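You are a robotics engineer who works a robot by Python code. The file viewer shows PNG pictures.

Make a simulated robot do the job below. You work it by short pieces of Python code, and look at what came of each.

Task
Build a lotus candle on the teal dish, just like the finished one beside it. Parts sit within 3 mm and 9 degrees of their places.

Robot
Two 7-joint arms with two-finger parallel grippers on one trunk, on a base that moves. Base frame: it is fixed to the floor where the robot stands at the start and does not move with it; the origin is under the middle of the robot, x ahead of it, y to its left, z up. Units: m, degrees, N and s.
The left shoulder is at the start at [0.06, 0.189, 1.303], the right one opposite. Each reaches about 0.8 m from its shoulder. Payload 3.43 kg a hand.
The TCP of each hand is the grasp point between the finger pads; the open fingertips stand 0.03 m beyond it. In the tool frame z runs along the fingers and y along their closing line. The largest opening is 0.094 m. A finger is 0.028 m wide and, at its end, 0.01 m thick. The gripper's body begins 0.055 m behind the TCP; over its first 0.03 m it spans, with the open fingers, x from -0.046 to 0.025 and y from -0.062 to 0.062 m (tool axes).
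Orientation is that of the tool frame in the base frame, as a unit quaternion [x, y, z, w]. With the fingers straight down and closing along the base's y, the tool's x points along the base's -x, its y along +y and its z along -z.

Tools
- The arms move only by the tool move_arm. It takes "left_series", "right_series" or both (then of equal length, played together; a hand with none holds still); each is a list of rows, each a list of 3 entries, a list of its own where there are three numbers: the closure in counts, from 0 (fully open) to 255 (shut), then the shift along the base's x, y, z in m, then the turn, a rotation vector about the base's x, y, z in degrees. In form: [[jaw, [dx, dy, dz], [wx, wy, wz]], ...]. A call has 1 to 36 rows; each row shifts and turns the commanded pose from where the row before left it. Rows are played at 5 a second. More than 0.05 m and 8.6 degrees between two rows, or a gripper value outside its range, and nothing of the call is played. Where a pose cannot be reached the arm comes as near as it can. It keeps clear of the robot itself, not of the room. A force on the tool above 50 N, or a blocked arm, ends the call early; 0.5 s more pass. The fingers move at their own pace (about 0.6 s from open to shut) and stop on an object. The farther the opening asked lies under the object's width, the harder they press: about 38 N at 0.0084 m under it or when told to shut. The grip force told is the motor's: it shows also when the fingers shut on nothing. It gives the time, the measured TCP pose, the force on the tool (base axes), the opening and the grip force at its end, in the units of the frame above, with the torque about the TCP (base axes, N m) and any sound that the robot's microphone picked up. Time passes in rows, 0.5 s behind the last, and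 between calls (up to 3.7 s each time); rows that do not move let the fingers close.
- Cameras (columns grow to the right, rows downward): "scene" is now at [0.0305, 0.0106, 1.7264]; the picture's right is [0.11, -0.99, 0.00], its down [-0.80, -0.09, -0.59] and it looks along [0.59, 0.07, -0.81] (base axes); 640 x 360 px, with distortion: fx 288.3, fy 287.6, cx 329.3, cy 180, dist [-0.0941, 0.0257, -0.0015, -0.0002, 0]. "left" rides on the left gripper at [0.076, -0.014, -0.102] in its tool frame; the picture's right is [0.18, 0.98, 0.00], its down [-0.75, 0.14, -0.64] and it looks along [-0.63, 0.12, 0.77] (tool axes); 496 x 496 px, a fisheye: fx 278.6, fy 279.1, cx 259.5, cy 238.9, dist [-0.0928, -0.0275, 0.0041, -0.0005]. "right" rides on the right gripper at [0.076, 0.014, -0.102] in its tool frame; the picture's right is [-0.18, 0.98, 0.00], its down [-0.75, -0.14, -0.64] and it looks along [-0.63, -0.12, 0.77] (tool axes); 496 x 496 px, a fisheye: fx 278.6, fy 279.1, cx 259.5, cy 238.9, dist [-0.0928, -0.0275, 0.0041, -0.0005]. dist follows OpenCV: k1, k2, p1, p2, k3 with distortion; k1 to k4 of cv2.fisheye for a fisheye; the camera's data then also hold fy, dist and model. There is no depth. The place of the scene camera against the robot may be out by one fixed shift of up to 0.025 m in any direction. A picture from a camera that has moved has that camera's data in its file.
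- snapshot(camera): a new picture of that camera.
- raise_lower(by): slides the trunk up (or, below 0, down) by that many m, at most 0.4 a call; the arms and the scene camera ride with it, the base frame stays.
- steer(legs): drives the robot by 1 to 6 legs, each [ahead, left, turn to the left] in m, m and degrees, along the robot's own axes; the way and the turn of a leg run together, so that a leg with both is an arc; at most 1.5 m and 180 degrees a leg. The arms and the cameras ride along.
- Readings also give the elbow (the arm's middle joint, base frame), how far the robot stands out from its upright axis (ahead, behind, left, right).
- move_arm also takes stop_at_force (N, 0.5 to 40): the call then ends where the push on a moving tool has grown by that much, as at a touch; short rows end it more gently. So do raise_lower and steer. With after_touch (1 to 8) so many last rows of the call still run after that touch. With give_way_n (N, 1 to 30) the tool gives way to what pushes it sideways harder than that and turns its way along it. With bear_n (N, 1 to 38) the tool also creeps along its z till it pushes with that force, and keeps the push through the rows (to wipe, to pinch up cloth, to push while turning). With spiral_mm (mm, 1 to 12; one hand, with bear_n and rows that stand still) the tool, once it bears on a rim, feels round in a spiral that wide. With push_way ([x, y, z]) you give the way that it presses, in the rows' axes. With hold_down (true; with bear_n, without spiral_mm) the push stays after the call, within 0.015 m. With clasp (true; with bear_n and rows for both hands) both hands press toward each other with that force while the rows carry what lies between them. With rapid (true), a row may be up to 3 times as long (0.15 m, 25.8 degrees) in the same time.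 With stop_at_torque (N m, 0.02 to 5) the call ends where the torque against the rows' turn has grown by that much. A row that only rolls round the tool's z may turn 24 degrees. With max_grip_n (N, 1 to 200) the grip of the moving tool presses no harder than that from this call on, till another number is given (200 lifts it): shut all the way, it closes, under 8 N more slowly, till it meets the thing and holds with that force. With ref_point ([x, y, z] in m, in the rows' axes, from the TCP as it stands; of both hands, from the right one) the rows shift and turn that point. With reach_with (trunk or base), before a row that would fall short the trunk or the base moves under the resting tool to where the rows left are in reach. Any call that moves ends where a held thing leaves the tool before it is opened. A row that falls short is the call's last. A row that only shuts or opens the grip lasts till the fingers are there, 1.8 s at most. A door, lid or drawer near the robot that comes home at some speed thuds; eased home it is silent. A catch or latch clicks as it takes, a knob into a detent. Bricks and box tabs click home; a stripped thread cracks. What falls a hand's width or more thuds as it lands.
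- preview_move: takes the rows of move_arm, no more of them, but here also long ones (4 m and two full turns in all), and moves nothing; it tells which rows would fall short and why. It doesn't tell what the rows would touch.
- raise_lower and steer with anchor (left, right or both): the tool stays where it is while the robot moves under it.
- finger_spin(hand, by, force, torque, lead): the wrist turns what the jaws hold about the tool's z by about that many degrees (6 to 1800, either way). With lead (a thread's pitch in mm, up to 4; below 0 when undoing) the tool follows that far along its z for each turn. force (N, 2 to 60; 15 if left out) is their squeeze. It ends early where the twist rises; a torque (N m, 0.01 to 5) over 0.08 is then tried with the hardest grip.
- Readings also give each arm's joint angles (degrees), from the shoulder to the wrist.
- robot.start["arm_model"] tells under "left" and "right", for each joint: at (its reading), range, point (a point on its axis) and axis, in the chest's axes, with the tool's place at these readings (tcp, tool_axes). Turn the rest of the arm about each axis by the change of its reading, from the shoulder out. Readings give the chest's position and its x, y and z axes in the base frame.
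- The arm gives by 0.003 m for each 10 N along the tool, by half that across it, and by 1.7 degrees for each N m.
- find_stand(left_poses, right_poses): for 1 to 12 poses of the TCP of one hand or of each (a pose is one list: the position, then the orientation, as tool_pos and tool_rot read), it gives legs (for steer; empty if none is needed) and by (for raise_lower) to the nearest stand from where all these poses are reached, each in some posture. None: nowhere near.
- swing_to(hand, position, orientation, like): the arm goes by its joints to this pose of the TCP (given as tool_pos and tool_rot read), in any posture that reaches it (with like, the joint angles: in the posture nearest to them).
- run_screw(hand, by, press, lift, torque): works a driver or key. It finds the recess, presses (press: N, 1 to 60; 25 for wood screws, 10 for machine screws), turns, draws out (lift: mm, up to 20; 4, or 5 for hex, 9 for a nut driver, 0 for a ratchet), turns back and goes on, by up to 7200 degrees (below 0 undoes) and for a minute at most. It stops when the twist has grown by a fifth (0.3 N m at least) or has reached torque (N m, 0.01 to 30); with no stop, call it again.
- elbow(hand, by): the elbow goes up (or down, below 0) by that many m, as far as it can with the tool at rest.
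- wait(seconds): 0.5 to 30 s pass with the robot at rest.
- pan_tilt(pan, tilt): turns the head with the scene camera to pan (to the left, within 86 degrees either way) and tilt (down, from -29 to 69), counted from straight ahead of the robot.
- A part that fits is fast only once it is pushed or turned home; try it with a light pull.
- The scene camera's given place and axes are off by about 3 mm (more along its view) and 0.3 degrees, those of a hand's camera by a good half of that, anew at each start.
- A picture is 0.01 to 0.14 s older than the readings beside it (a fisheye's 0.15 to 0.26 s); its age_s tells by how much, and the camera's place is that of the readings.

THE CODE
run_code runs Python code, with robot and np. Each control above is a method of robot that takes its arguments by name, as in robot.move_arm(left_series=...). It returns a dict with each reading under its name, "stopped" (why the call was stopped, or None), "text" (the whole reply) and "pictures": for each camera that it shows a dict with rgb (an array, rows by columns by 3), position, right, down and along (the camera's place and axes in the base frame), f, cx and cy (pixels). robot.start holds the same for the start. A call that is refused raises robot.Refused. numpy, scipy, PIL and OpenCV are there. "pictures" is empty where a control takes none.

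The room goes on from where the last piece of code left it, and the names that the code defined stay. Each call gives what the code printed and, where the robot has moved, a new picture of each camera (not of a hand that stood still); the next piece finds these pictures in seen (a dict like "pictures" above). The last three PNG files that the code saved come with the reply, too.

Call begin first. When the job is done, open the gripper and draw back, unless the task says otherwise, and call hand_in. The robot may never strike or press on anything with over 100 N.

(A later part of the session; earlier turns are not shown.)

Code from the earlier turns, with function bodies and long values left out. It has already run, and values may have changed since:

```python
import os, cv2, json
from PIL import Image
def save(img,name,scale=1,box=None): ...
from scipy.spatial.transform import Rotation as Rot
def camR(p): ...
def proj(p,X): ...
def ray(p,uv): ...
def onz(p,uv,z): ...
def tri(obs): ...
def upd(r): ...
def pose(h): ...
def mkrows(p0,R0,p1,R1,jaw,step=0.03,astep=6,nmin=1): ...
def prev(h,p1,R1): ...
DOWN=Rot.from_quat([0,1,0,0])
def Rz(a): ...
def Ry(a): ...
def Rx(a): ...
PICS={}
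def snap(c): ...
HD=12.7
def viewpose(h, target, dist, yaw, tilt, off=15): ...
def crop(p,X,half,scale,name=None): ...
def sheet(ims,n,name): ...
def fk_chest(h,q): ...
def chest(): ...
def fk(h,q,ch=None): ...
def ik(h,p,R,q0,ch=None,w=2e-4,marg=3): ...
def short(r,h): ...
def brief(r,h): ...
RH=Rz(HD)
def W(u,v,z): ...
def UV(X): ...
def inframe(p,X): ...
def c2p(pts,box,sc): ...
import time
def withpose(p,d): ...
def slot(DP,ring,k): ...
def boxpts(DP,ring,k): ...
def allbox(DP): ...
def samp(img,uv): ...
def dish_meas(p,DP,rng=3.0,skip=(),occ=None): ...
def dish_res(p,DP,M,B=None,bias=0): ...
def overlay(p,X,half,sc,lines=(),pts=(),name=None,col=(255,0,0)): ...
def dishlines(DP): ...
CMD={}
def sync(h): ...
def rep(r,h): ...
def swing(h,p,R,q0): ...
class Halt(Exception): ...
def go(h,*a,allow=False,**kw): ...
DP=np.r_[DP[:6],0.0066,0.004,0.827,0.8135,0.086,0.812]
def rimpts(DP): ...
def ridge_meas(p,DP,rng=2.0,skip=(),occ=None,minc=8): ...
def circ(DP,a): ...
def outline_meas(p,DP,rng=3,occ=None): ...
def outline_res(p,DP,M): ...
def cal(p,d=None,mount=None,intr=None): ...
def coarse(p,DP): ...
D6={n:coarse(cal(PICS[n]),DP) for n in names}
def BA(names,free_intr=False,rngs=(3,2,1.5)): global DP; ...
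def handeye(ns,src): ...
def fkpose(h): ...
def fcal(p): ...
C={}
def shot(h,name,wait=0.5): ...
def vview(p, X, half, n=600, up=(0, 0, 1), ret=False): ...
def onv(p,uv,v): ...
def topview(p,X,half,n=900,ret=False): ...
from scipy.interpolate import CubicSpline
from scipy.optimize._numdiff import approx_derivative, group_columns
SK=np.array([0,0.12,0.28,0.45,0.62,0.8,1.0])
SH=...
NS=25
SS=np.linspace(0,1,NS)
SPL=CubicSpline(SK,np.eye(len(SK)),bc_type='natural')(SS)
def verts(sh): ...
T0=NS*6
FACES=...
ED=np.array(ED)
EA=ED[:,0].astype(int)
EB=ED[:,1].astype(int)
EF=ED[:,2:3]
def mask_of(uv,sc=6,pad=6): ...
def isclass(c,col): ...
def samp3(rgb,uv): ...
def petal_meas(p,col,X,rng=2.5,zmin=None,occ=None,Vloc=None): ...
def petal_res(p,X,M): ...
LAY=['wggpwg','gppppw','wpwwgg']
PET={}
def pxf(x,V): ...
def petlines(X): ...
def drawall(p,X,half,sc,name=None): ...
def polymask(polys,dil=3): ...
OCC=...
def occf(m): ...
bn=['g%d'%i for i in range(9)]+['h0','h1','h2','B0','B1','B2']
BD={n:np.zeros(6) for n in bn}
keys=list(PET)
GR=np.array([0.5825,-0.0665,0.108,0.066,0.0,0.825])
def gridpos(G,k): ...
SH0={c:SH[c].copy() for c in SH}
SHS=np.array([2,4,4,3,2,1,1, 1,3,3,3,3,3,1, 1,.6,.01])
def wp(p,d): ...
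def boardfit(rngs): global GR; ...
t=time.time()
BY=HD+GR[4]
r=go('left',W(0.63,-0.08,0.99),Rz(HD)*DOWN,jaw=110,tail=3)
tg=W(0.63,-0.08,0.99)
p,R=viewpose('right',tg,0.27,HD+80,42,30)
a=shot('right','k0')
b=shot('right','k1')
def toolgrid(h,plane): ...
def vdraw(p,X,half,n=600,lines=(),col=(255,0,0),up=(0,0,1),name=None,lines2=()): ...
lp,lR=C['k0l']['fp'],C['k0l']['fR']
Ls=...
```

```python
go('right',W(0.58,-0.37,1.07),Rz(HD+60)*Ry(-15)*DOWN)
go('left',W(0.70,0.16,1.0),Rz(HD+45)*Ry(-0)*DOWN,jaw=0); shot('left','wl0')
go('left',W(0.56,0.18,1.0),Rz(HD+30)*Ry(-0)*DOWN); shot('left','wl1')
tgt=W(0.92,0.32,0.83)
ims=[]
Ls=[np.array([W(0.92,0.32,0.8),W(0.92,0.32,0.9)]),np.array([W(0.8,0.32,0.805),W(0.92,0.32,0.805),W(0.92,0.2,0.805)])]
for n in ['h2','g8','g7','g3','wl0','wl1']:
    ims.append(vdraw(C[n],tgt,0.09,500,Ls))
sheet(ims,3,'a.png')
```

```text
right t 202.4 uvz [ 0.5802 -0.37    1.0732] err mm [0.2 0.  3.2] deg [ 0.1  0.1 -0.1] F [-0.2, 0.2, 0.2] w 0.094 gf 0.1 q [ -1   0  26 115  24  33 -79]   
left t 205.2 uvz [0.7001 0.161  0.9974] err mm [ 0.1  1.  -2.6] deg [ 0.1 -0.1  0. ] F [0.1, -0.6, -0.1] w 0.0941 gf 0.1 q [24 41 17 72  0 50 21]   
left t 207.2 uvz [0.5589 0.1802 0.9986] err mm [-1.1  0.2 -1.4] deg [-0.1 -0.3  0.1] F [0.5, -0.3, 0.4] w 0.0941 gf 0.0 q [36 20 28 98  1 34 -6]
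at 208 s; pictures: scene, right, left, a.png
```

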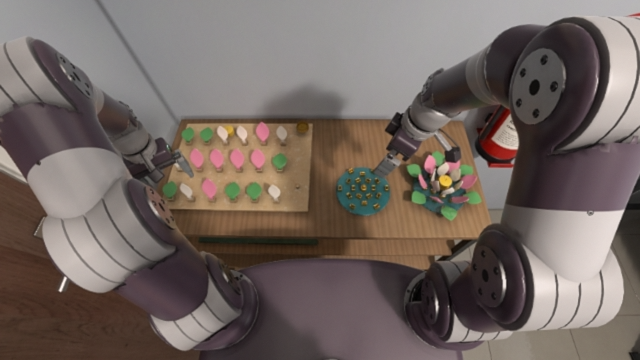

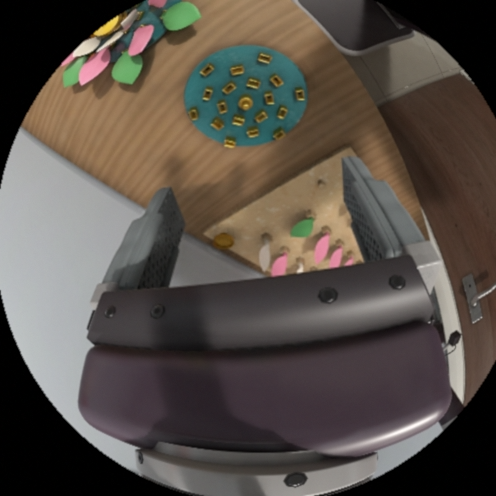

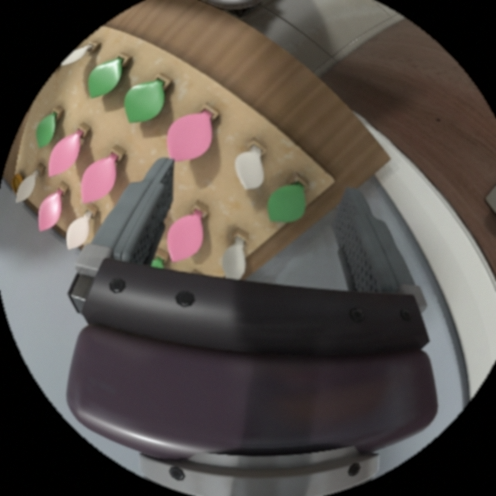

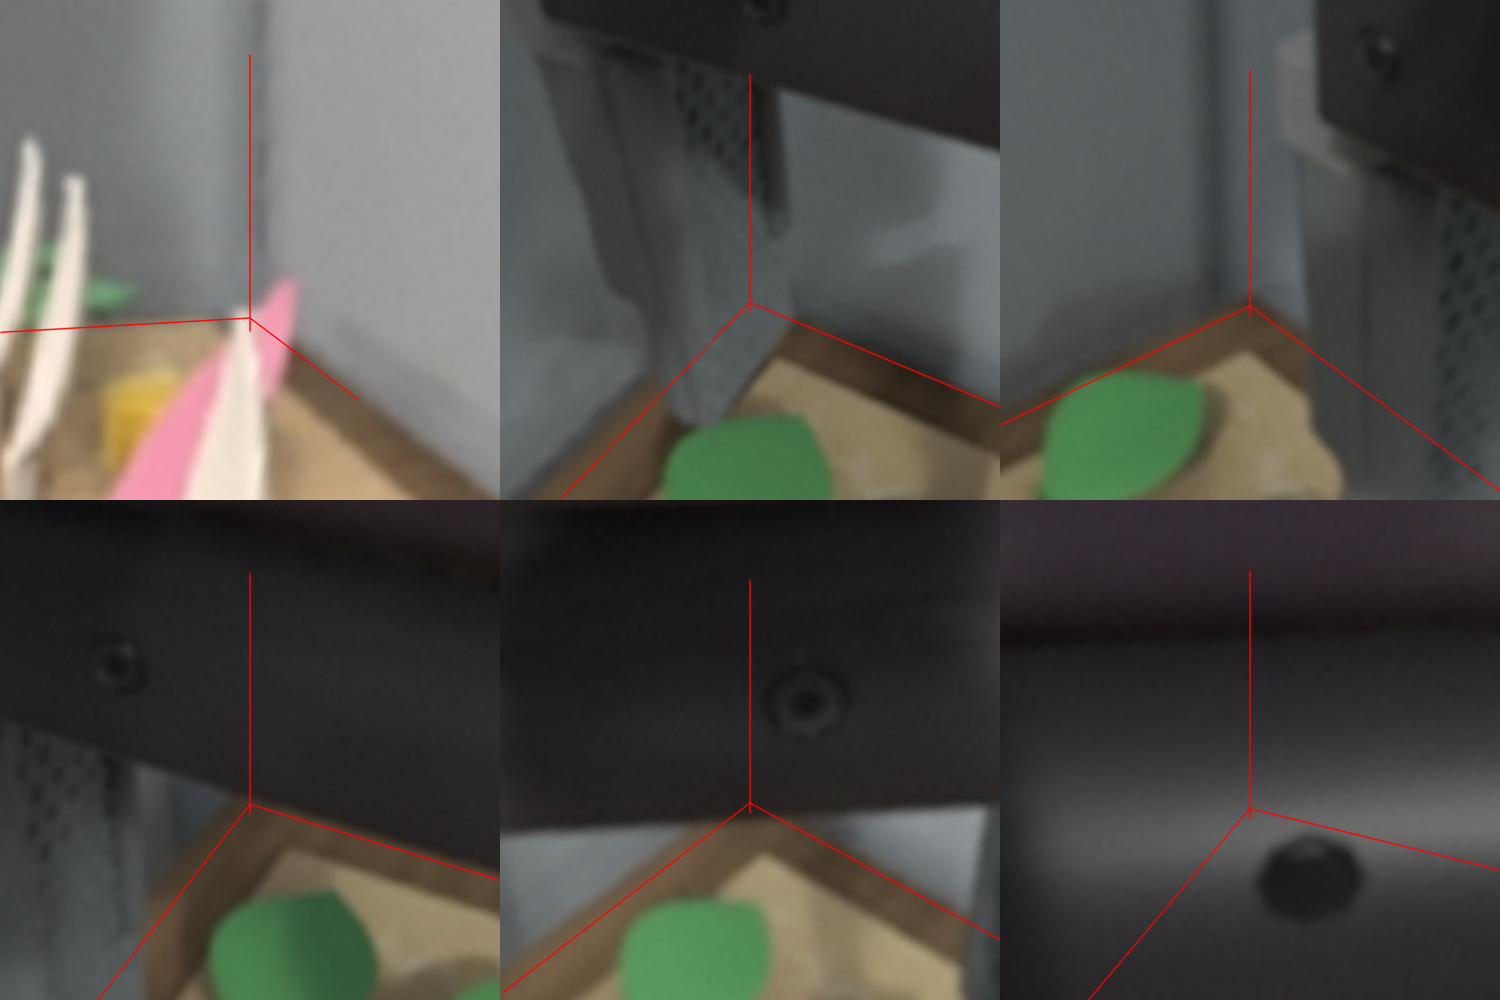

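```python
def vray(n,X,half,N,xy):
    _,to,bk=vview(C[n],X,half,N,ret=True); return C[n],bk(xy)[0]
def vline(obs):
    A=[];b=[]
    for p,uv in obs:
        r=ray(p,uv)[0]; nn=np.array([-r[1],r[0]]); nn/=np.linalg.norm(nn); A.append(nn); b.append(nn@p['position'][:2])
    x=np.linalg.lstsq(np.array(A),np.array(b),rcond=None)[0]; return UV([*x,0]),np.array(A)@x-b
print(vline([vray('h2',tgt,0.09,500,[265,120]),vray('g7',tgt,0.09,500,[213,150]),vray('h0',W(0.72,-0.07,0.85),0.06,1100,[940,15])]))
# door frame edge
print(vline([(C['wl1'],(437,260)),(C['g2'],(455,118))]))
def cyl(c,r,z0,z1):
    a=np.linspace(0,2*np.pi,49); return [np.stack([c[0]+r*np.cos(a),c[1]+r*np.sin(a),0*a+z],1) for z in (z0,z1)]
cup=W(0.861,-0.1325,0.83); cand=W(0.865,0.119,0.82)
ims=[vdraw(wp(C[n],BD[n]),cup,0.035,460,cyl(cup,0.019,0.823,0.833)) for n in ['h2','B2','g7']]+[vdraw(wp(C[n],BD[n]),cand,0.035,460,cyl(cand,0.017,0.811,0.83)) for n in ['h0','g7','g6']]
sheet(ims,3,'a.png')
```

```text
(array([0.9394, 0.3666, 0.    ]), array([-0.0004, -0.0002,  0.0005]))
(array([0.5116, 0.5272, 0.    ]), array([0., 0.]))
at 208 s; pictures: a.png
```

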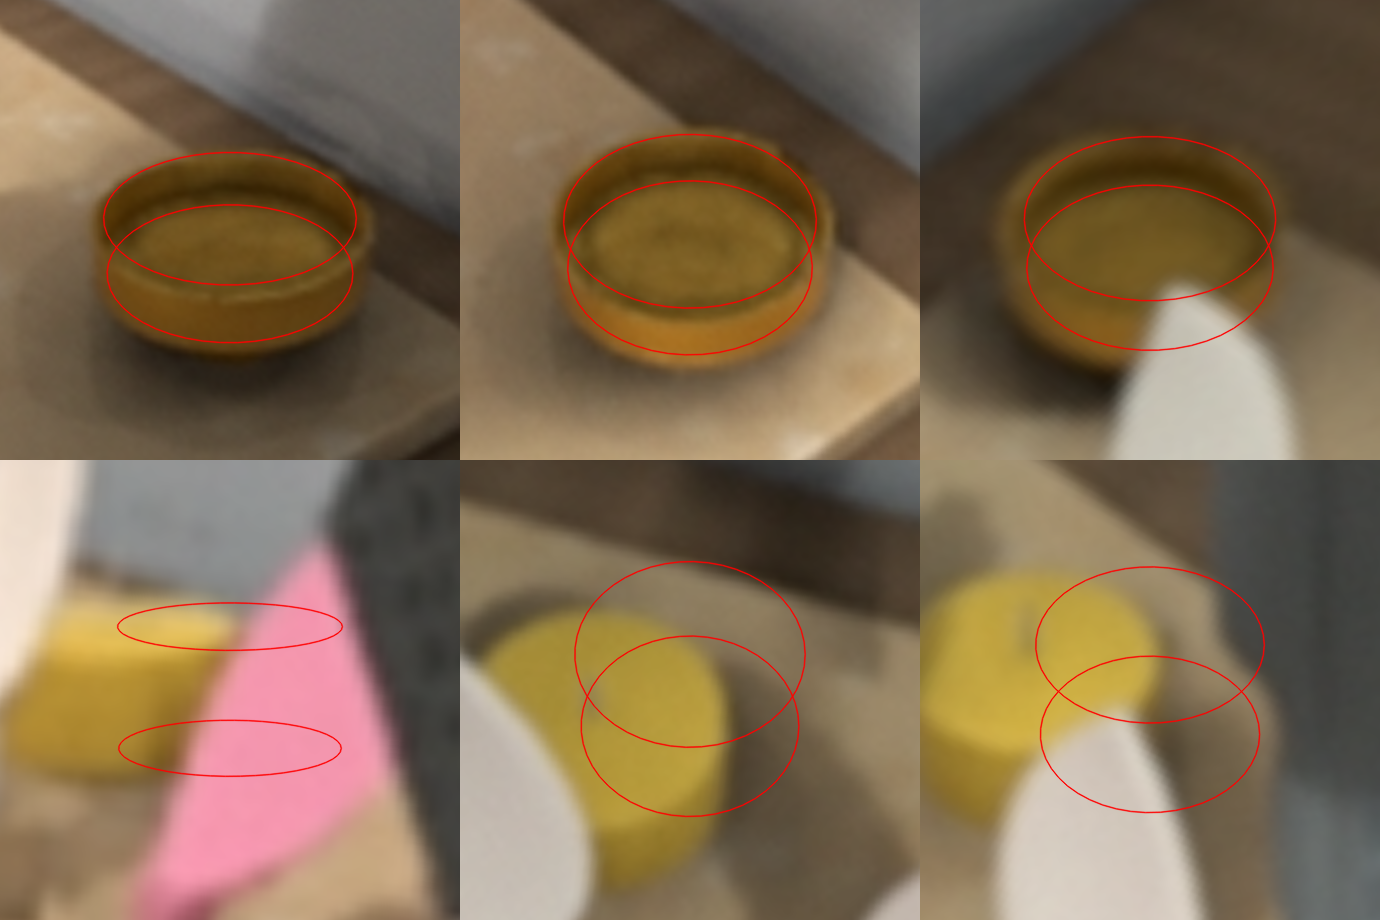

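```python
BODY={'right':polymask([[(85,295),(420,252),(460,495),(70,495)]]),'left':polymask([[(80,255),(420,290),(450,495),(60,495)]])}
def fingerboxes(w):
    out=[]
    for sy in (-1,1):
        for (x,t,z0,z1) in ((0.0145,0.011,0.006,0.031),(0.0155,0.0165,-0.05,0.008)):
            out.append(np.array([[sx*x,sy*(w/2+k*t),z] for sx in (-1,1) for k in (0,1) for z in (z0,z1)]))
    return out
def hullmask(p,Xs,dil=2):
    m=np.zeros((496,496),np.uint8)
    for X in Xs:
        mids=np.array([(a+b)/2 for i,a in enumerate(X) for b in X[:i]]) if len(X)<=8 else X[:0]
        uv=proj(p,np.vstack([X,mids])); cv2.fillConvexPoly(m,cv2.convexHull(np.round(uv).astype(np.int32)),1)
    return cv2.dilate(m,np.ones((2*dil+1,2*dil+1),np.uint8))>0
def selfocc(p,dil=1):
    return hullmask(p,[p['fp']+p['fR'].apply(B) for B in fingerboxes(p['w'])],dil)|BODY[p['hand']]
def jawfor(w): return int(round((0.0941-w)/0.0003636))
def fitpet(obs,col,T,sig,rngs=(3,2,1.5),zmin=None,pivot=None,verbose=True,extra=None):
    # obs: list of (picture, occlusion mask); T=(p,R) start and prior; sig: prior sigmas in the petal's axes about pivot (mm, deg)
    V=verts(SH[col]); p0,R0=T; pv=np.zeros(3) if pivot is None else np.asarray(pivot)
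    def pose_(x):
        R=R0*Rot.from_rotvec(x[3:]); return p0+R0.apply(pv+x[:3])-R.apply(pv),R
    sg=np.r_[np.array(sig[:3])/1000,np.radians(sig[3:])]; x=np.zeros(6)
    for rng in rngs:
        p,R=pose_(x); X=R.apply(V)+p
        Ms=[petal_meas(q,col,X,rng,zmin,occf(o) if o is not None else None,V) for q,o in obs]
        def f(x):
            p,R=pose_(x); X=R.apply(V)+p
            return np.concatenate([petal_res(q,X,M)/0.5 for (q,o),M in zip(obs,Ms)]+[x/sg])
        n=sum(len(M) for M in Ms)
        for it in range(4):
            r=f(x); J=approx_derivative(f,x,method='2-point',abs_step=1e-6,f0=r)
            w=np.ones(len(r)); w[:n]=1/np.sqrt(1+(r[:n]/max(1,rng/1.5))**2); A=J*w[:,None]
            H=A.T@A; x=x-np.linalg.solve(H,A.T@(r*w))
    r=f(x); sd=np.sqrt(np.diag(np.linalg.inv(H))); info=dict(n=[len(M) for M in Ms],med=float(np.median(np.abs(r[:n]))*0.5) if n else 9,x=x,sd=sd,Ms=Ms)
    if verbose: print('  fit',info['n'],'med %.2f'%info['med'],'d mm',np.round(x[:3]*1000,2),'deg',np.round(np.degrees(x[3:]),1),'sd',np.round(sd[:3]*1000,2),np.round(np.degrees(sd[3:]),1))
    return pose_(x),info
def petT(k): return PET[k][:3].copy(),Rot.from_rotvec(PET[k][3:])*RH
def plines(col,T): return petlines(T[1].apply(verts(SH[col]))+T[0])
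for c in SH:
    V=verts(SH[c])[:T0].reshape(NS,6,3); i=np.argmax(V[:,2,1]); print(c,V[i-1:i+2,2]*1000)
def servo(h,p,R=None,tol=0.0003,n=3,step=0.01,quiet=True,**kw):
    # bring the joint-derived pose to p (and R)
    for i in range(n):
        fp,fR=fkpose(h); e=np.asarray(p)-fp; dR=(R*fR.inv()) if R is not None else Rot.identity()
        if np.linalg.norm(e)<tol and np.degrees(dR.magnitude())<0.4: break
        if np.degrees(dR.magnitude())<0.25: dR=Rot.identity()
        go(h,CMD[h][0]+e,dR*CMD[h][1],step=step,quiet=quiet,tail=1,**kw)
    fp,fR=fkpose(h); return UV(np.asarray(p)-fp)*1000
k=(1,0); T=petT(k)
GRASP={'g':(np.array([0.0225,0,0.0355]),DOWN)}
Ty=Rz(BY)
gp=T[0]+Ty.apply(GRASP['g'][0]); gR=Ty*DOWN
go('left',gp+[0,0,0.10],gR,jaw=jawfor(0.054))
go('left',gp+[0,0,0.045],gR)
a=shot('left','p0')
T1,info=fitpet([(a,selfocc(a))],'g',T,[2,2,0.4,0.5,0.5,1.5],zmin=0.004)
p,R=viewpose('right',W(0.71,-0.068,0.84),0.255,HD+85,42,27); print(UV(p+R.apply([0,0,0.03])))
go('right',p+W(0,-0.03,0.06),R); go('right',p,R)
b=shot('right','p0r')
sheet([vdraw(a,T1[0]+W(0.02,0,0.01),0.05,650,plines('g',T1),up=W(1,0,0)),vdraw(b,T1[0]+W(0.02,0,0.025),0.05,650,plines('g',T1))],2,'a.png')
```

```text
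g [[19.3572 22.8176 14.1651]
 [21.4243 23.02   14.829 ]
 [23.5295 22.9388 15.3792]]
p [[17.4511 22.0598 26.811 ]
 [18.9756 22.2049 28.8495]
 [20.5076 22.0431 30.8845]]
w [[ 7.5186 17.2052 34.0309]
 [ 8.0335 17.2376 36.2092]
 [ 8.535  17.0766 38.3958]]
left t 210.2 uvz [ 0.7123 -0.0683  0.9593] err mm [-1.4 -0.3 -1.1] deg [-0.   0.1  0.2] F [-0.1, 0.5, 0.1] w 0.0543 gf 0.1 q [-4 38 23 78  0 41  3]   
left t 211.7 uvz [ 0.7122 -0.0687  0.9041] err mm [-1.5 -0.7 -1.3] deg [-0.   0.1  0.2] F [0.1, 0.4, 0.1] w 0.0543 gf 0.0 q [-3 45 25 75  0 35  3]   
  fit [96] med 0.13 d mm [0.22 0.26 0.16] deg [ 0.1 -0.1 -0.2] sd [0.14 0.23 0.28] [0.5 0.4 0.5]
[ 0.6952 -0.1595  0.8838]
right t 214.3 uvz [ 0.6938 -0.2087  0.9679] err mm [0.3 0.8 1.8] deg [-0.1  0.4  0.1] F [0.6, -0.4, -0.8] w 0.094 gf 0.0 q [ -10   34   39   73   66   45 -128]   
right t 215.3 uvz [ 0.695  -0.1775  0.9086] err mm [1.5 2.  2.5] deg [ 0.2  0.1 -0.1] F [0.0, 1.3, 0.2] w 0.094 gf 0.0 q [ -14   44   40   66   73   42 -134]
at 216 s; pictures: scene, right, left, a.png
```

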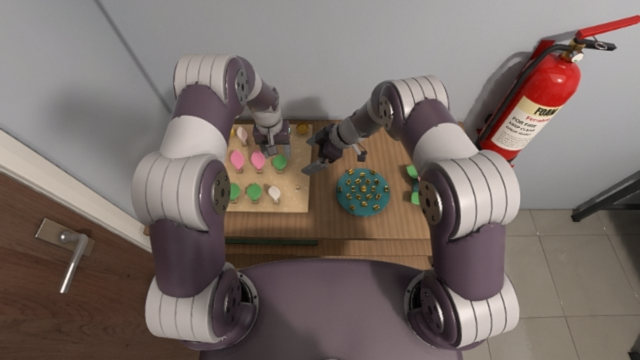

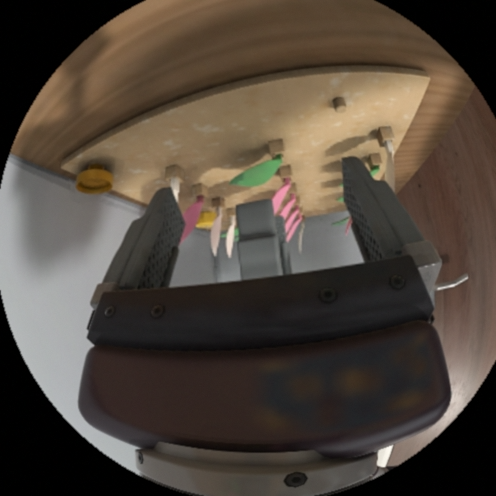

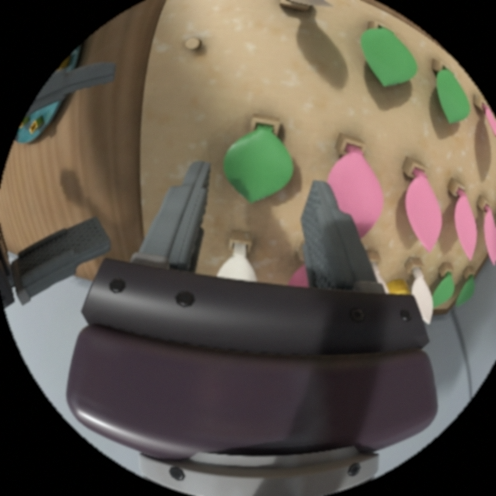

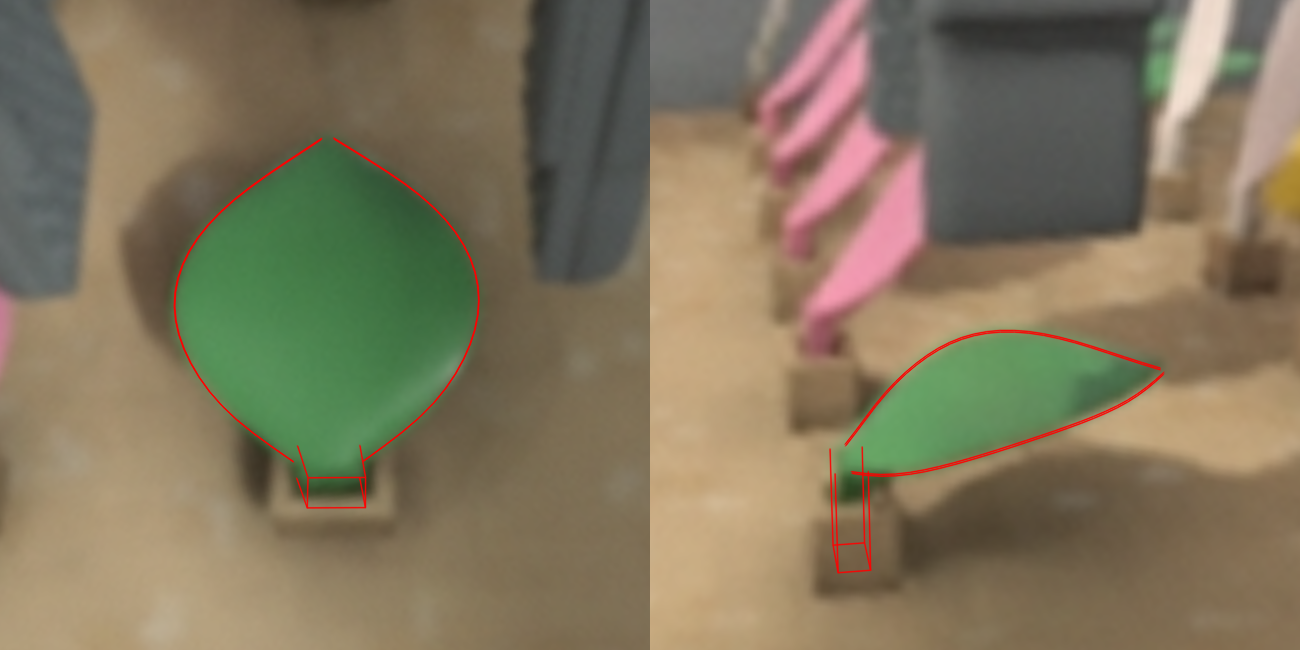

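```python
gp=T1[0]+Ty.apply(GRASP['g'][0])
fp,fR=fkpose('left')
print(servo('left',gp+[0,0,0.04],gR))
go('left',CMD['left'][0]+[0,0,-0.04],step=0.01,stop_at_force=4)
print(servo('left',gp,gR,n=2))
a=shot('left','p1'); b=shot('right','p1r',0)
T2,info=fitpet([(a,selfocc(a))],'g',T1,[2,2,0.4,0.5,0.5,1.5],zmin=0.004)
def inhand(T,p): return p['fR'].inv().apply(T[0]-p['fp']),p['fR'].inv()*T[1]
def showH(H,col):
    V=verts(SH[col])[:T0].reshape(NS,6,3); i=np.argmax(V[:,2,1]); c=V[i,[0,2]].mean(0)
    print('  widest point in tool',np.round((H[0]+H[1].apply(c))*1000,2),'tab bottom',np.round((H[0]+H[1].apply([0,0,SH[col][16]/1000]))*1000,2),'turn',np.round((DOWN*H[1]).as_rotvec(degrees=True),1))
showH(inhand(T2,a),'g')
FB=[a['fp']+a['fR'].apply(np.array([[-.014,sy*a['w']/2,-0.02],[-.014,sy*a['w']/2,.031],[.014,sy*a['w']/2,.031],[.014,sy*a['w']/2,-0.02]])) for sy in (-1,1)]
sheet([vdraw(a,T1[0]+W(0.02,0,0.01),0.05,650,plines('g',T2),up=W(1,0,0),lines2=FB),vdraw(b,T1[0]+W(0.02,0,0.025),0.05,650,plines('g',T2),lines2=FB)],2,'a.png')
```

```text
[ 0.4177 -0.2333  0.319 ]
left t 220.0 uvz [ 0.7136 -0.0693  0.8591] err mm [-1.  -0.8 -1.9] deg [-0.4 -0.1  0.4] F [0.6, 0.1, -0.2] w 0.0543 gf 0.1 q [-3 52 26 71  0 32  2]   
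[-0.1582  0.6103  0.3082]
  fit [77] med 0.19 d mm [-0.6   0.13  0.01] deg [0.1 0.  0.7] sd [0.15 0.2  0.27] [0.4 0.3 0.5]
  widest point in tool [ 1.7   0.79 20.36] tab bottom [23.06  0.71 48.23] turn [ 0.1 -0.1  0.3]
at 221 s; pictures: scene, left, a.png
```

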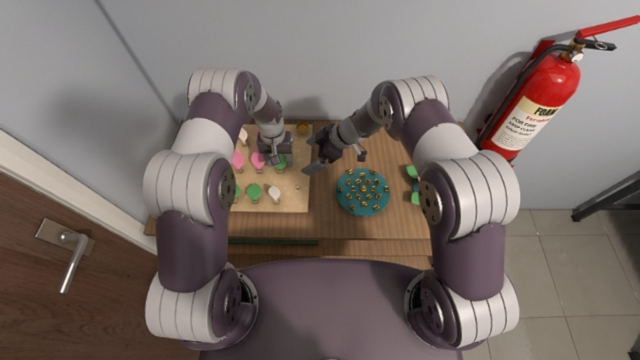

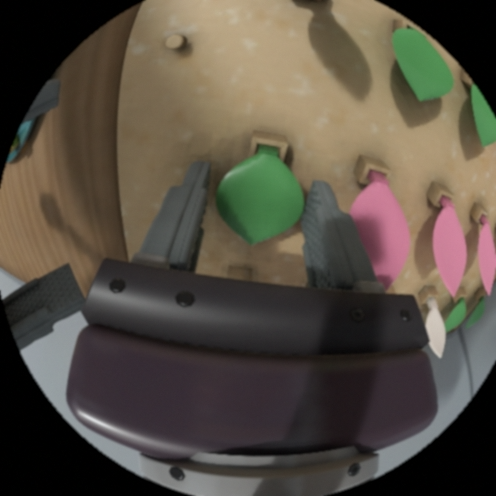

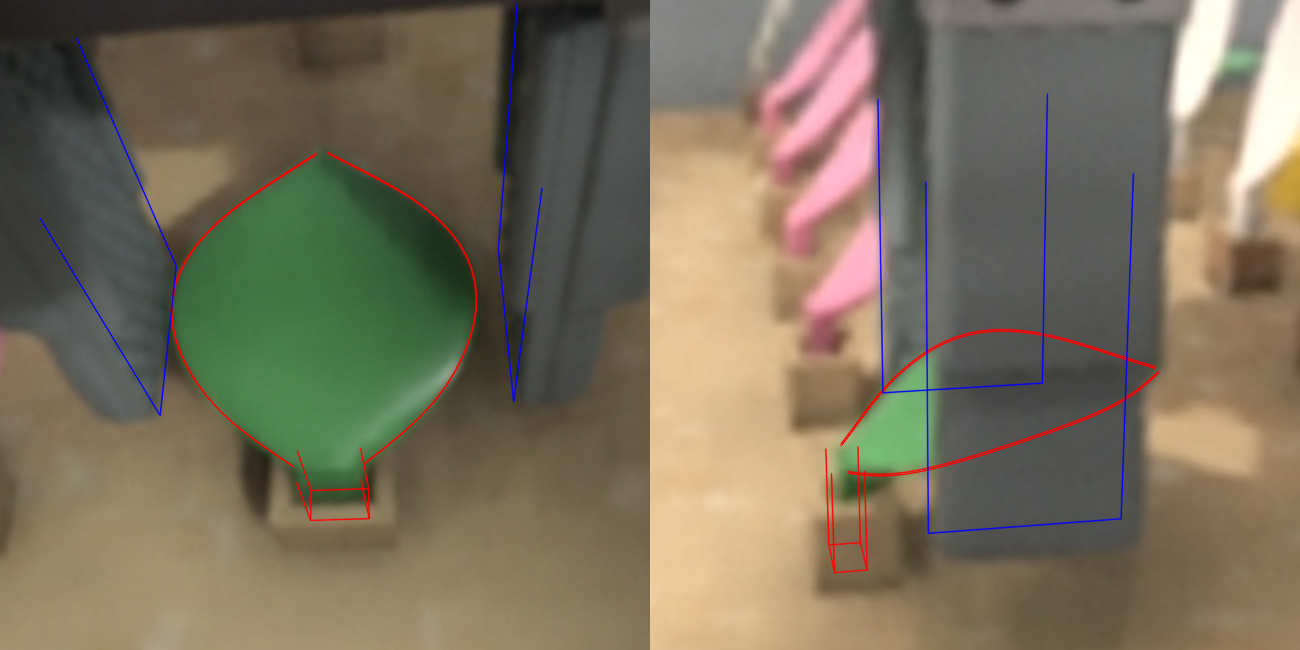

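```python
go('left',CMD['left'][0]+gR.apply([0.0005,0.0008,0]),tail=1)
a=shot('left','p2')
T2,info=fitpet([(a,selfocc(a))],'g',T2,[2,2,0.4,0.5,0.5,1.5],zmin=0.004); H0=inhand(T2,a); showH(H0,'g')
r=go('left',jaw=255,max_grip_n=10,tail=5); print(r['text'])
a=shot('left','p3'); b=shot('right','p3r',0)
T3,info=fitpet([(a,selfocc(a))],'g',T2,[2,2,1,4,4,4],zmin=0.004); showH(inhand(T3,a),'g')
sheet([vdraw(a,T1[0]+W(0.02,0,0.01),0.05,650,plines('g',T3),up=W(1,0,0)),vdraw(b,T1[0]+W(0.02,0,0.025),0.05,650,plines('g',T3))],2,'a.png')
```

```text
left t 221.9 uvz [ 0.7132 -0.0682  0.8592] err mm [-0.7  0.2 -2.3] deg [0.1 0.3 0. ] F [0.6, 0.2, -0.9] w 0.0543 gf 0.0 q [-4 52 26 71  0 32  3]   
  fit [77] med 0.22 d mm [-0.06 -0.18 -0.17] deg [ 0.1  0.  -0.1] sd [0.15 0.21 0.27] [0.4 0.3 0.5]
  widest point in tool [ 0.68  0.49 20.37] tab bottom [22.05  0.45 48.24] turn [ 0.1 -0.1  0.3]
left t 224.6 uvz [ 0.7133 -0.0681  0.8592] err mm [-0.6  0.3 -2.3] deg [ 0.1 -0.1 -0.1] F [-0.4, 0.0, -0.1] w 0.0451 gf 8.9 q [-4 52 26 71  0 31  3]   
clock: 224.6
left_tool_pos: [0.7108, 0.0904, 0.8592]
left_tool_rot: [-0.105, 0.994, 0.002, 0.001]
left_contact_force: [-0.4, 0.0, -0.1]
left_mean force: [-0.05, 0.55, -0.02]
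left_wrist_torque: [0.04, 0.02, -0.03]
left_grip_width: 0.0451
left_grip_force: 8.9
left_joint angles: [-3.5, 51.6, 25.8, 71.4, -0.4, 31.0, 3.2]
left_elbow: [0.5407, 0.0616, 1.2796]
right_tool_pos: [0.717, -0.0205, 0.9088]
right_tool_rot: [0.702, -0.615, -0.27, -0.237]
right_contact_force: [0.7, 0.4, -0.2]
right_mean force: [-0.06, 0.04, 0.04]
right_wrist_torque: [-0.01, 0.01, 0.0]
right_grip_width: 0.094
right_grip_force: 0.1
right_joint angles: [-13.6, 44.0, 39.8, 65.7, 73.4, 41.5, -133.8]
right_elbow: [0.5824, -0.2323, 1.2778]
left joints allow a turn about the tool's z of: [170.0, -170.0]
trunk travel left (down, up): [-0.752, 0.238]
robot x, y, heading: [0.24, -0.1823, 12.5]
stands out: [0.565, 0.256, 0.266, 0.267]
chest position: [0.2412, -0.1796, 1.1796]
chest axes: [[0.976, 0.2177, -0.0024], [-0.2177, 0.976, -0.0004], [0.0023, 0.001, 1.0]]
head pan, tilt: [0.0, 59.9]
  fit [46] med 0.20 d mm [-0.36  0.07  0.44] deg [ 0.4  0.7 -0.5] sd [0.34 0.29 0.68] [0.9 0.8 0.6]
  widest point in tool [ 0.83 -0.09 20.48] tab bottom [22.67  0.22 47.99] turn [ 0.5  0.9 -0.2]
at 225 s; pictures: scene, left, a.png
```

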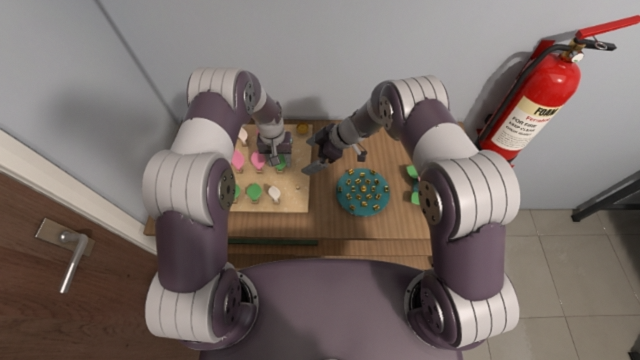

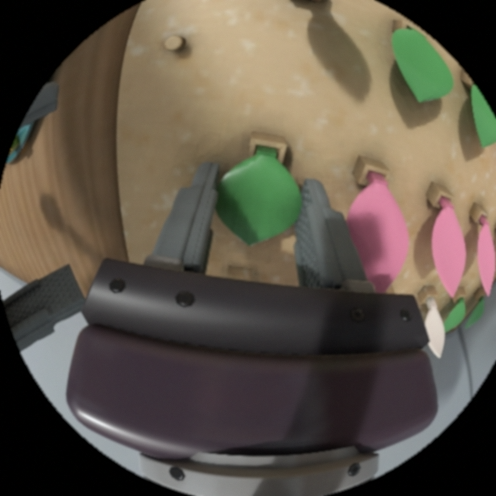

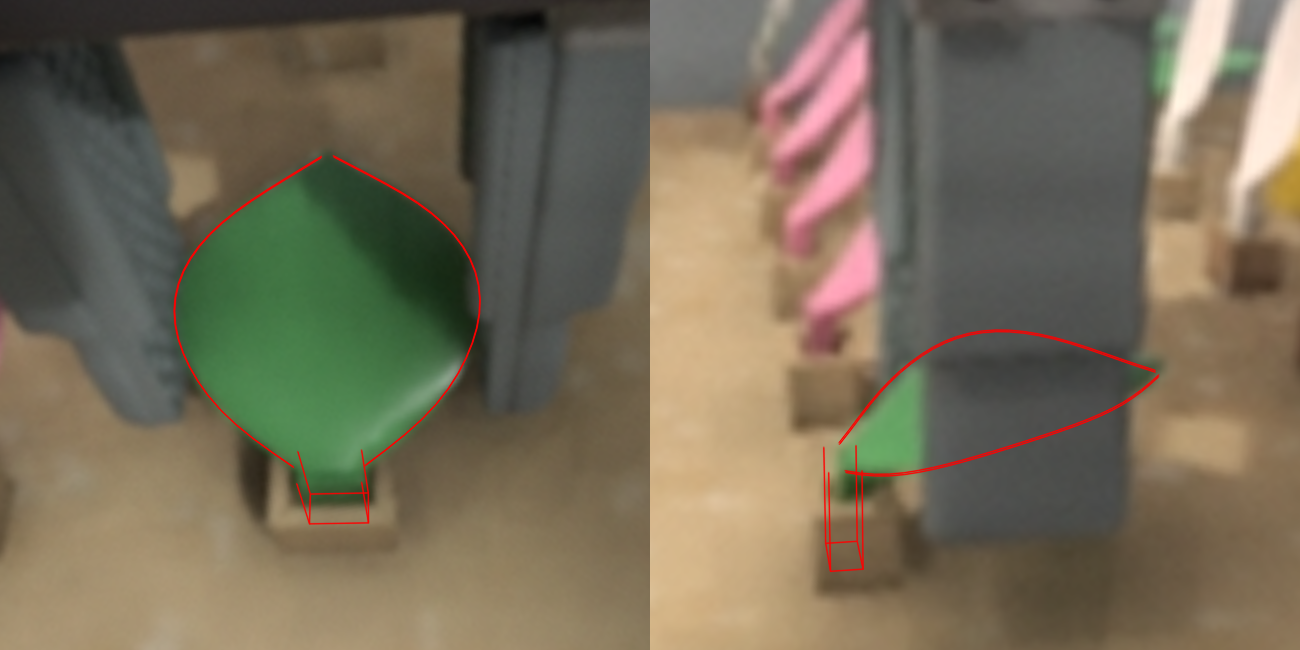

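```python
r=go('left',CMD['left'][0]+[0,0,0.018],step=0.003,stop_at_force=6)
r=go('left',CMD['left'][0]+[0,0,0.012],step=0.006)
a=shot('left','p4'); b=shot('right','p4r',0)
def world(H,p): return p['fp']+p['fR'].apply(H[0]),p['fR']*H[1]
T4,info=fitpet([(a,selfocc(a))],'g',world(H0,a),[2,2,1,4,4,4],zmin=0.004); showH(inhand(T4,a),'g')
sheet([vdraw(a,T4[0]+W(0.02,0,0.005),0.04,650,plines('g',T4),up=W(1,0,0)),vdraw(b,T4[0]+W(0.01,0,0.005),0.04,650,plines('g',T4)),vdraw(a,T4[0]+W(0.02,0,0.005),0.04,650,up=W(1,0,0)),vdraw(b,T4[0]+W(0.01,0,0.005),0.04,650)],2,'a.png')
```

```text
left t 226.9 uvz [ 0.713  -0.0676  0.8781] err mm [-0.9  0.8 -1.4] deg [ 0.  -0.1  0. ] F [-0.2, 0.2, -0.3] w 0.0451 gf 8.4 q [-3 49 25 73  0 32  3]   
left t 228.0 uvz [ 0.7118 -0.0677  0.8899] err mm [-2.   0.6 -1.6] deg [ 0.  -0.1 -0.1] F [0.6, -0.3, 0.1] w 0.0451 gf 8.8 q [-3 47 25 74  0 33  3]   
  fit [44] med 0.16 d mm [-0.41 -0.45 -0.01] deg [ 0.8  0.8 -0.2] sd [0.33 0.27 0.68] [0.9 0.8 0.6]
  widest point in tool [ 0.88 -0.25 20.68] tab bottom [22.64  0.18 48.25] turn [0.9 0.7 0. ]
at 228 s; pictures: scene, left, a.png
```

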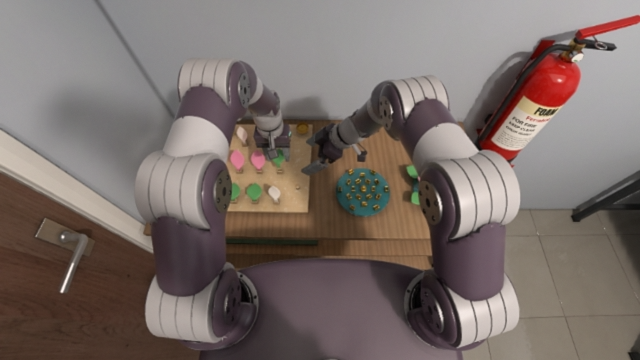

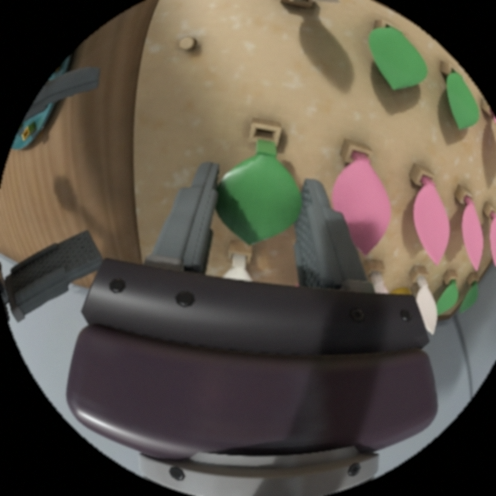

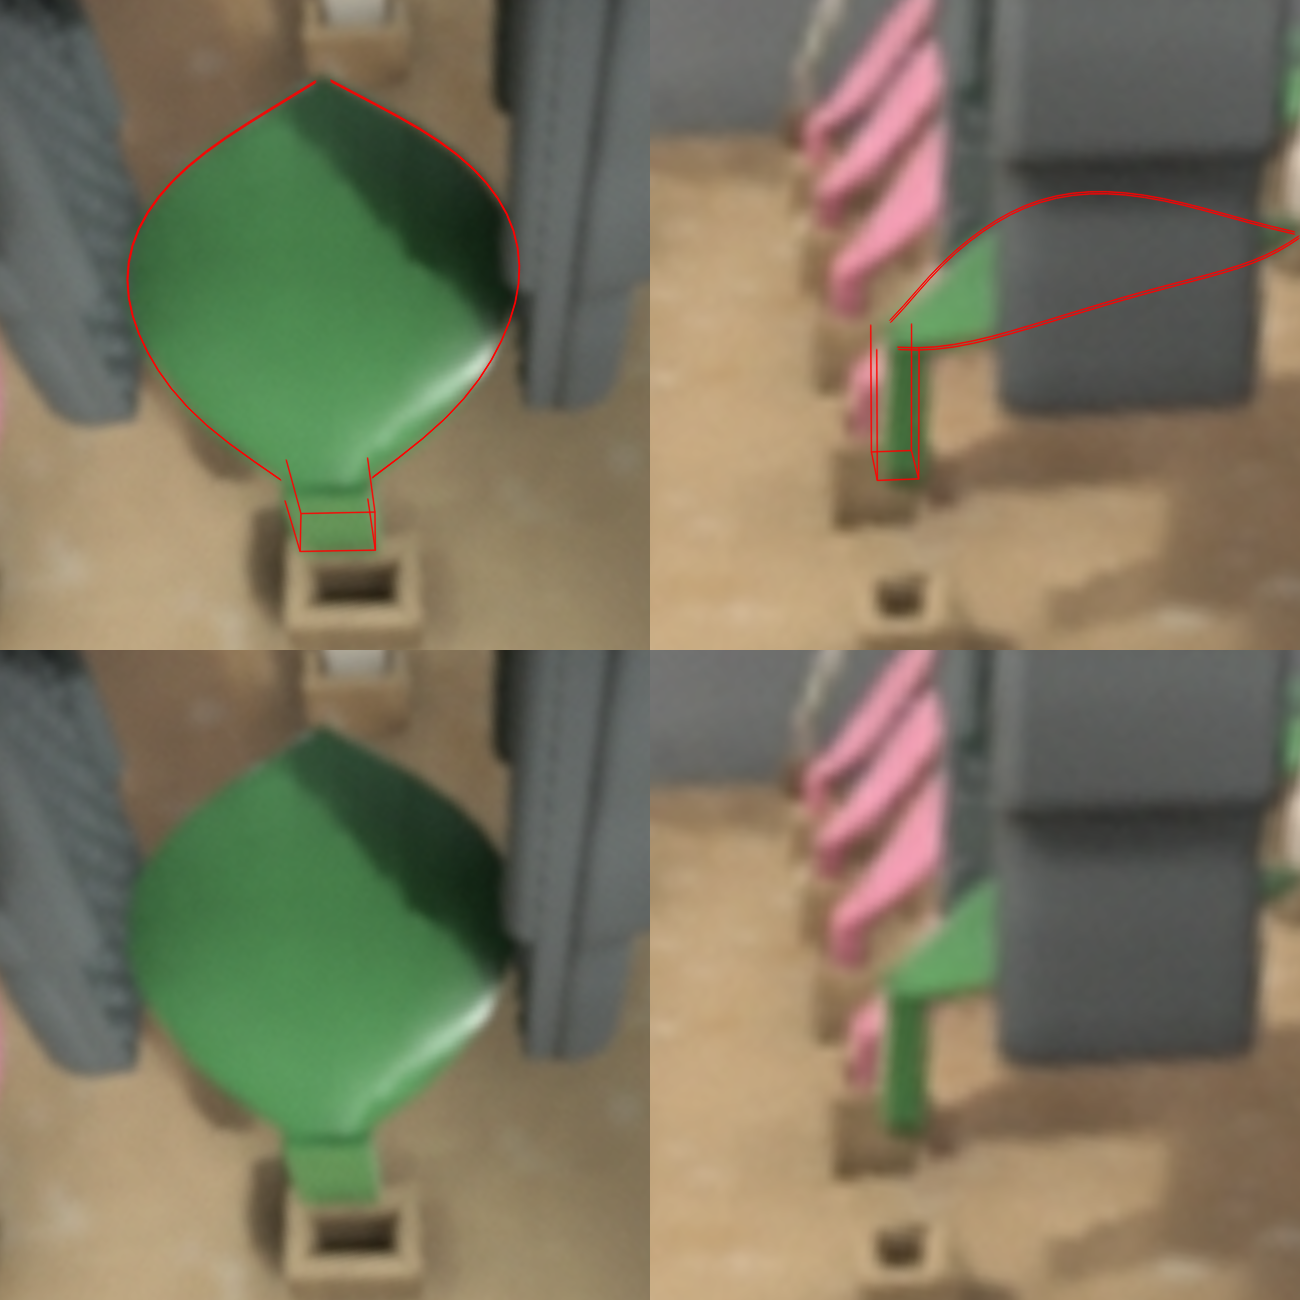

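```python
def fittab(obs,col,T,sig=(1,1,0.5,1,1,1)):
    p0,R0=T; x=np.r_[np.zeros(6),SH[col][14:17],np.zeros(3)]; x0=x.copy()
    sg=np.r_[np.array(sig[:3])/1000,np.radians(sig[3:]),1,0.6,2,[.002]*3]
    def build(x):
        sh=SH[col].copy(); sh[14:17]=x[6:9]; R=R0*Rot.from_rotvec(x[3:6]); V=verts(sh)
        return R.apply(V)+p0+R0.apply(x[:3]),V,[withpose(q,np.r_[x[9:12],0,0,0]) if q['hand']=='right' else q for q,o in obs]
    for q,o in obs:
        if 'fl' not in q: q['fl']=cv2.GaussianBlur(q['rgb'].astype(np.float32),(0,0),0.5)
    for rng in (3,2,1.5,1.5):
        X,V,P=build(x); Ms=[petal_meas(q,col,X,rng,None,occf(o[1]),V) for q,o in zip(P,obs)]; n=sum(map(len,Ms))
        def f(x):
            X,V,P=build(x); return np.concatenate([petal_res(q,X,M)/0.5 for q,M in zip(P,Ms)]+[(x-x0)/sg])
        for it in range(4):
            r=f(x); J=approx_derivative(f,x,method='2-point',abs_step=1e-6,f0=r); w=np.ones(len(r)); w[:n]=1/np.sqrt(1+r[:n]**2); A=J*w[:,None]; x=x-np.linalg.solve(A.T@A,A.T@(r*w))
    print([len(M) for M in Ms],np.median(np.abs(f(x)[:n]))*.5,'d',x[:3]*1000,np.degrees(x[3:6]),'tab',x[6:9],'right off',UV(x[9:12])*1000)
    return x,build(x)
def otherocc(b,a,dil=3): return hullmask(b,[a['fp']+a['fR'].apply(B) for B in fingerboxes(a['w'])],dil)|selfocc(b)
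x,(X,V,P)=fittab([(a,selfocc(a)),(b,otherocc(b,a))],'g',world(H0,a))
sheet([vdraw(P[0],T4[0]+W(0.01,0,0.0),0.03,600,petlines(X),up=W(1,0,0)),vdraw(P[1],T4[0]+W(0.01,0,0.0),0.03,600,petlines(X))],2,'a.png')
c,er,et,ang=slot(DP,2,2); q=cal(PICS['d0'],D6['d0'])
ims=[]
for n,(rg,kk) in [('d1',(2,3)),('d0',(0,2)),('d1',(1,2)),('e0',(0,3))]:
    q=cal(PICS[n],D6[n]); c,er,et,ang=slot(DP,rg,kk)
    Ls=[np.array([c+sx*0.005*et+sy*0.0025*er-[0,0,0.003] for sx,sy in ((-1,-1),(1,-1),(1,1),(-1,1),(-1,-1))])]
    ims.append(vdraw(q,c,0.012,300,Ls,up=er))
sheet(ims,4,'b.png')
```

```text
[62, 23] 0.15665055720597137 d [-0.4252 -0.2701 -0.0004] [ 0.8262  0.7714 -0.5549] tab [  4.9239   2.1108 -14.9885] right off [-1.6946  0.014  -0.4205]
at 228 s; pictures: a.png, b.png
```

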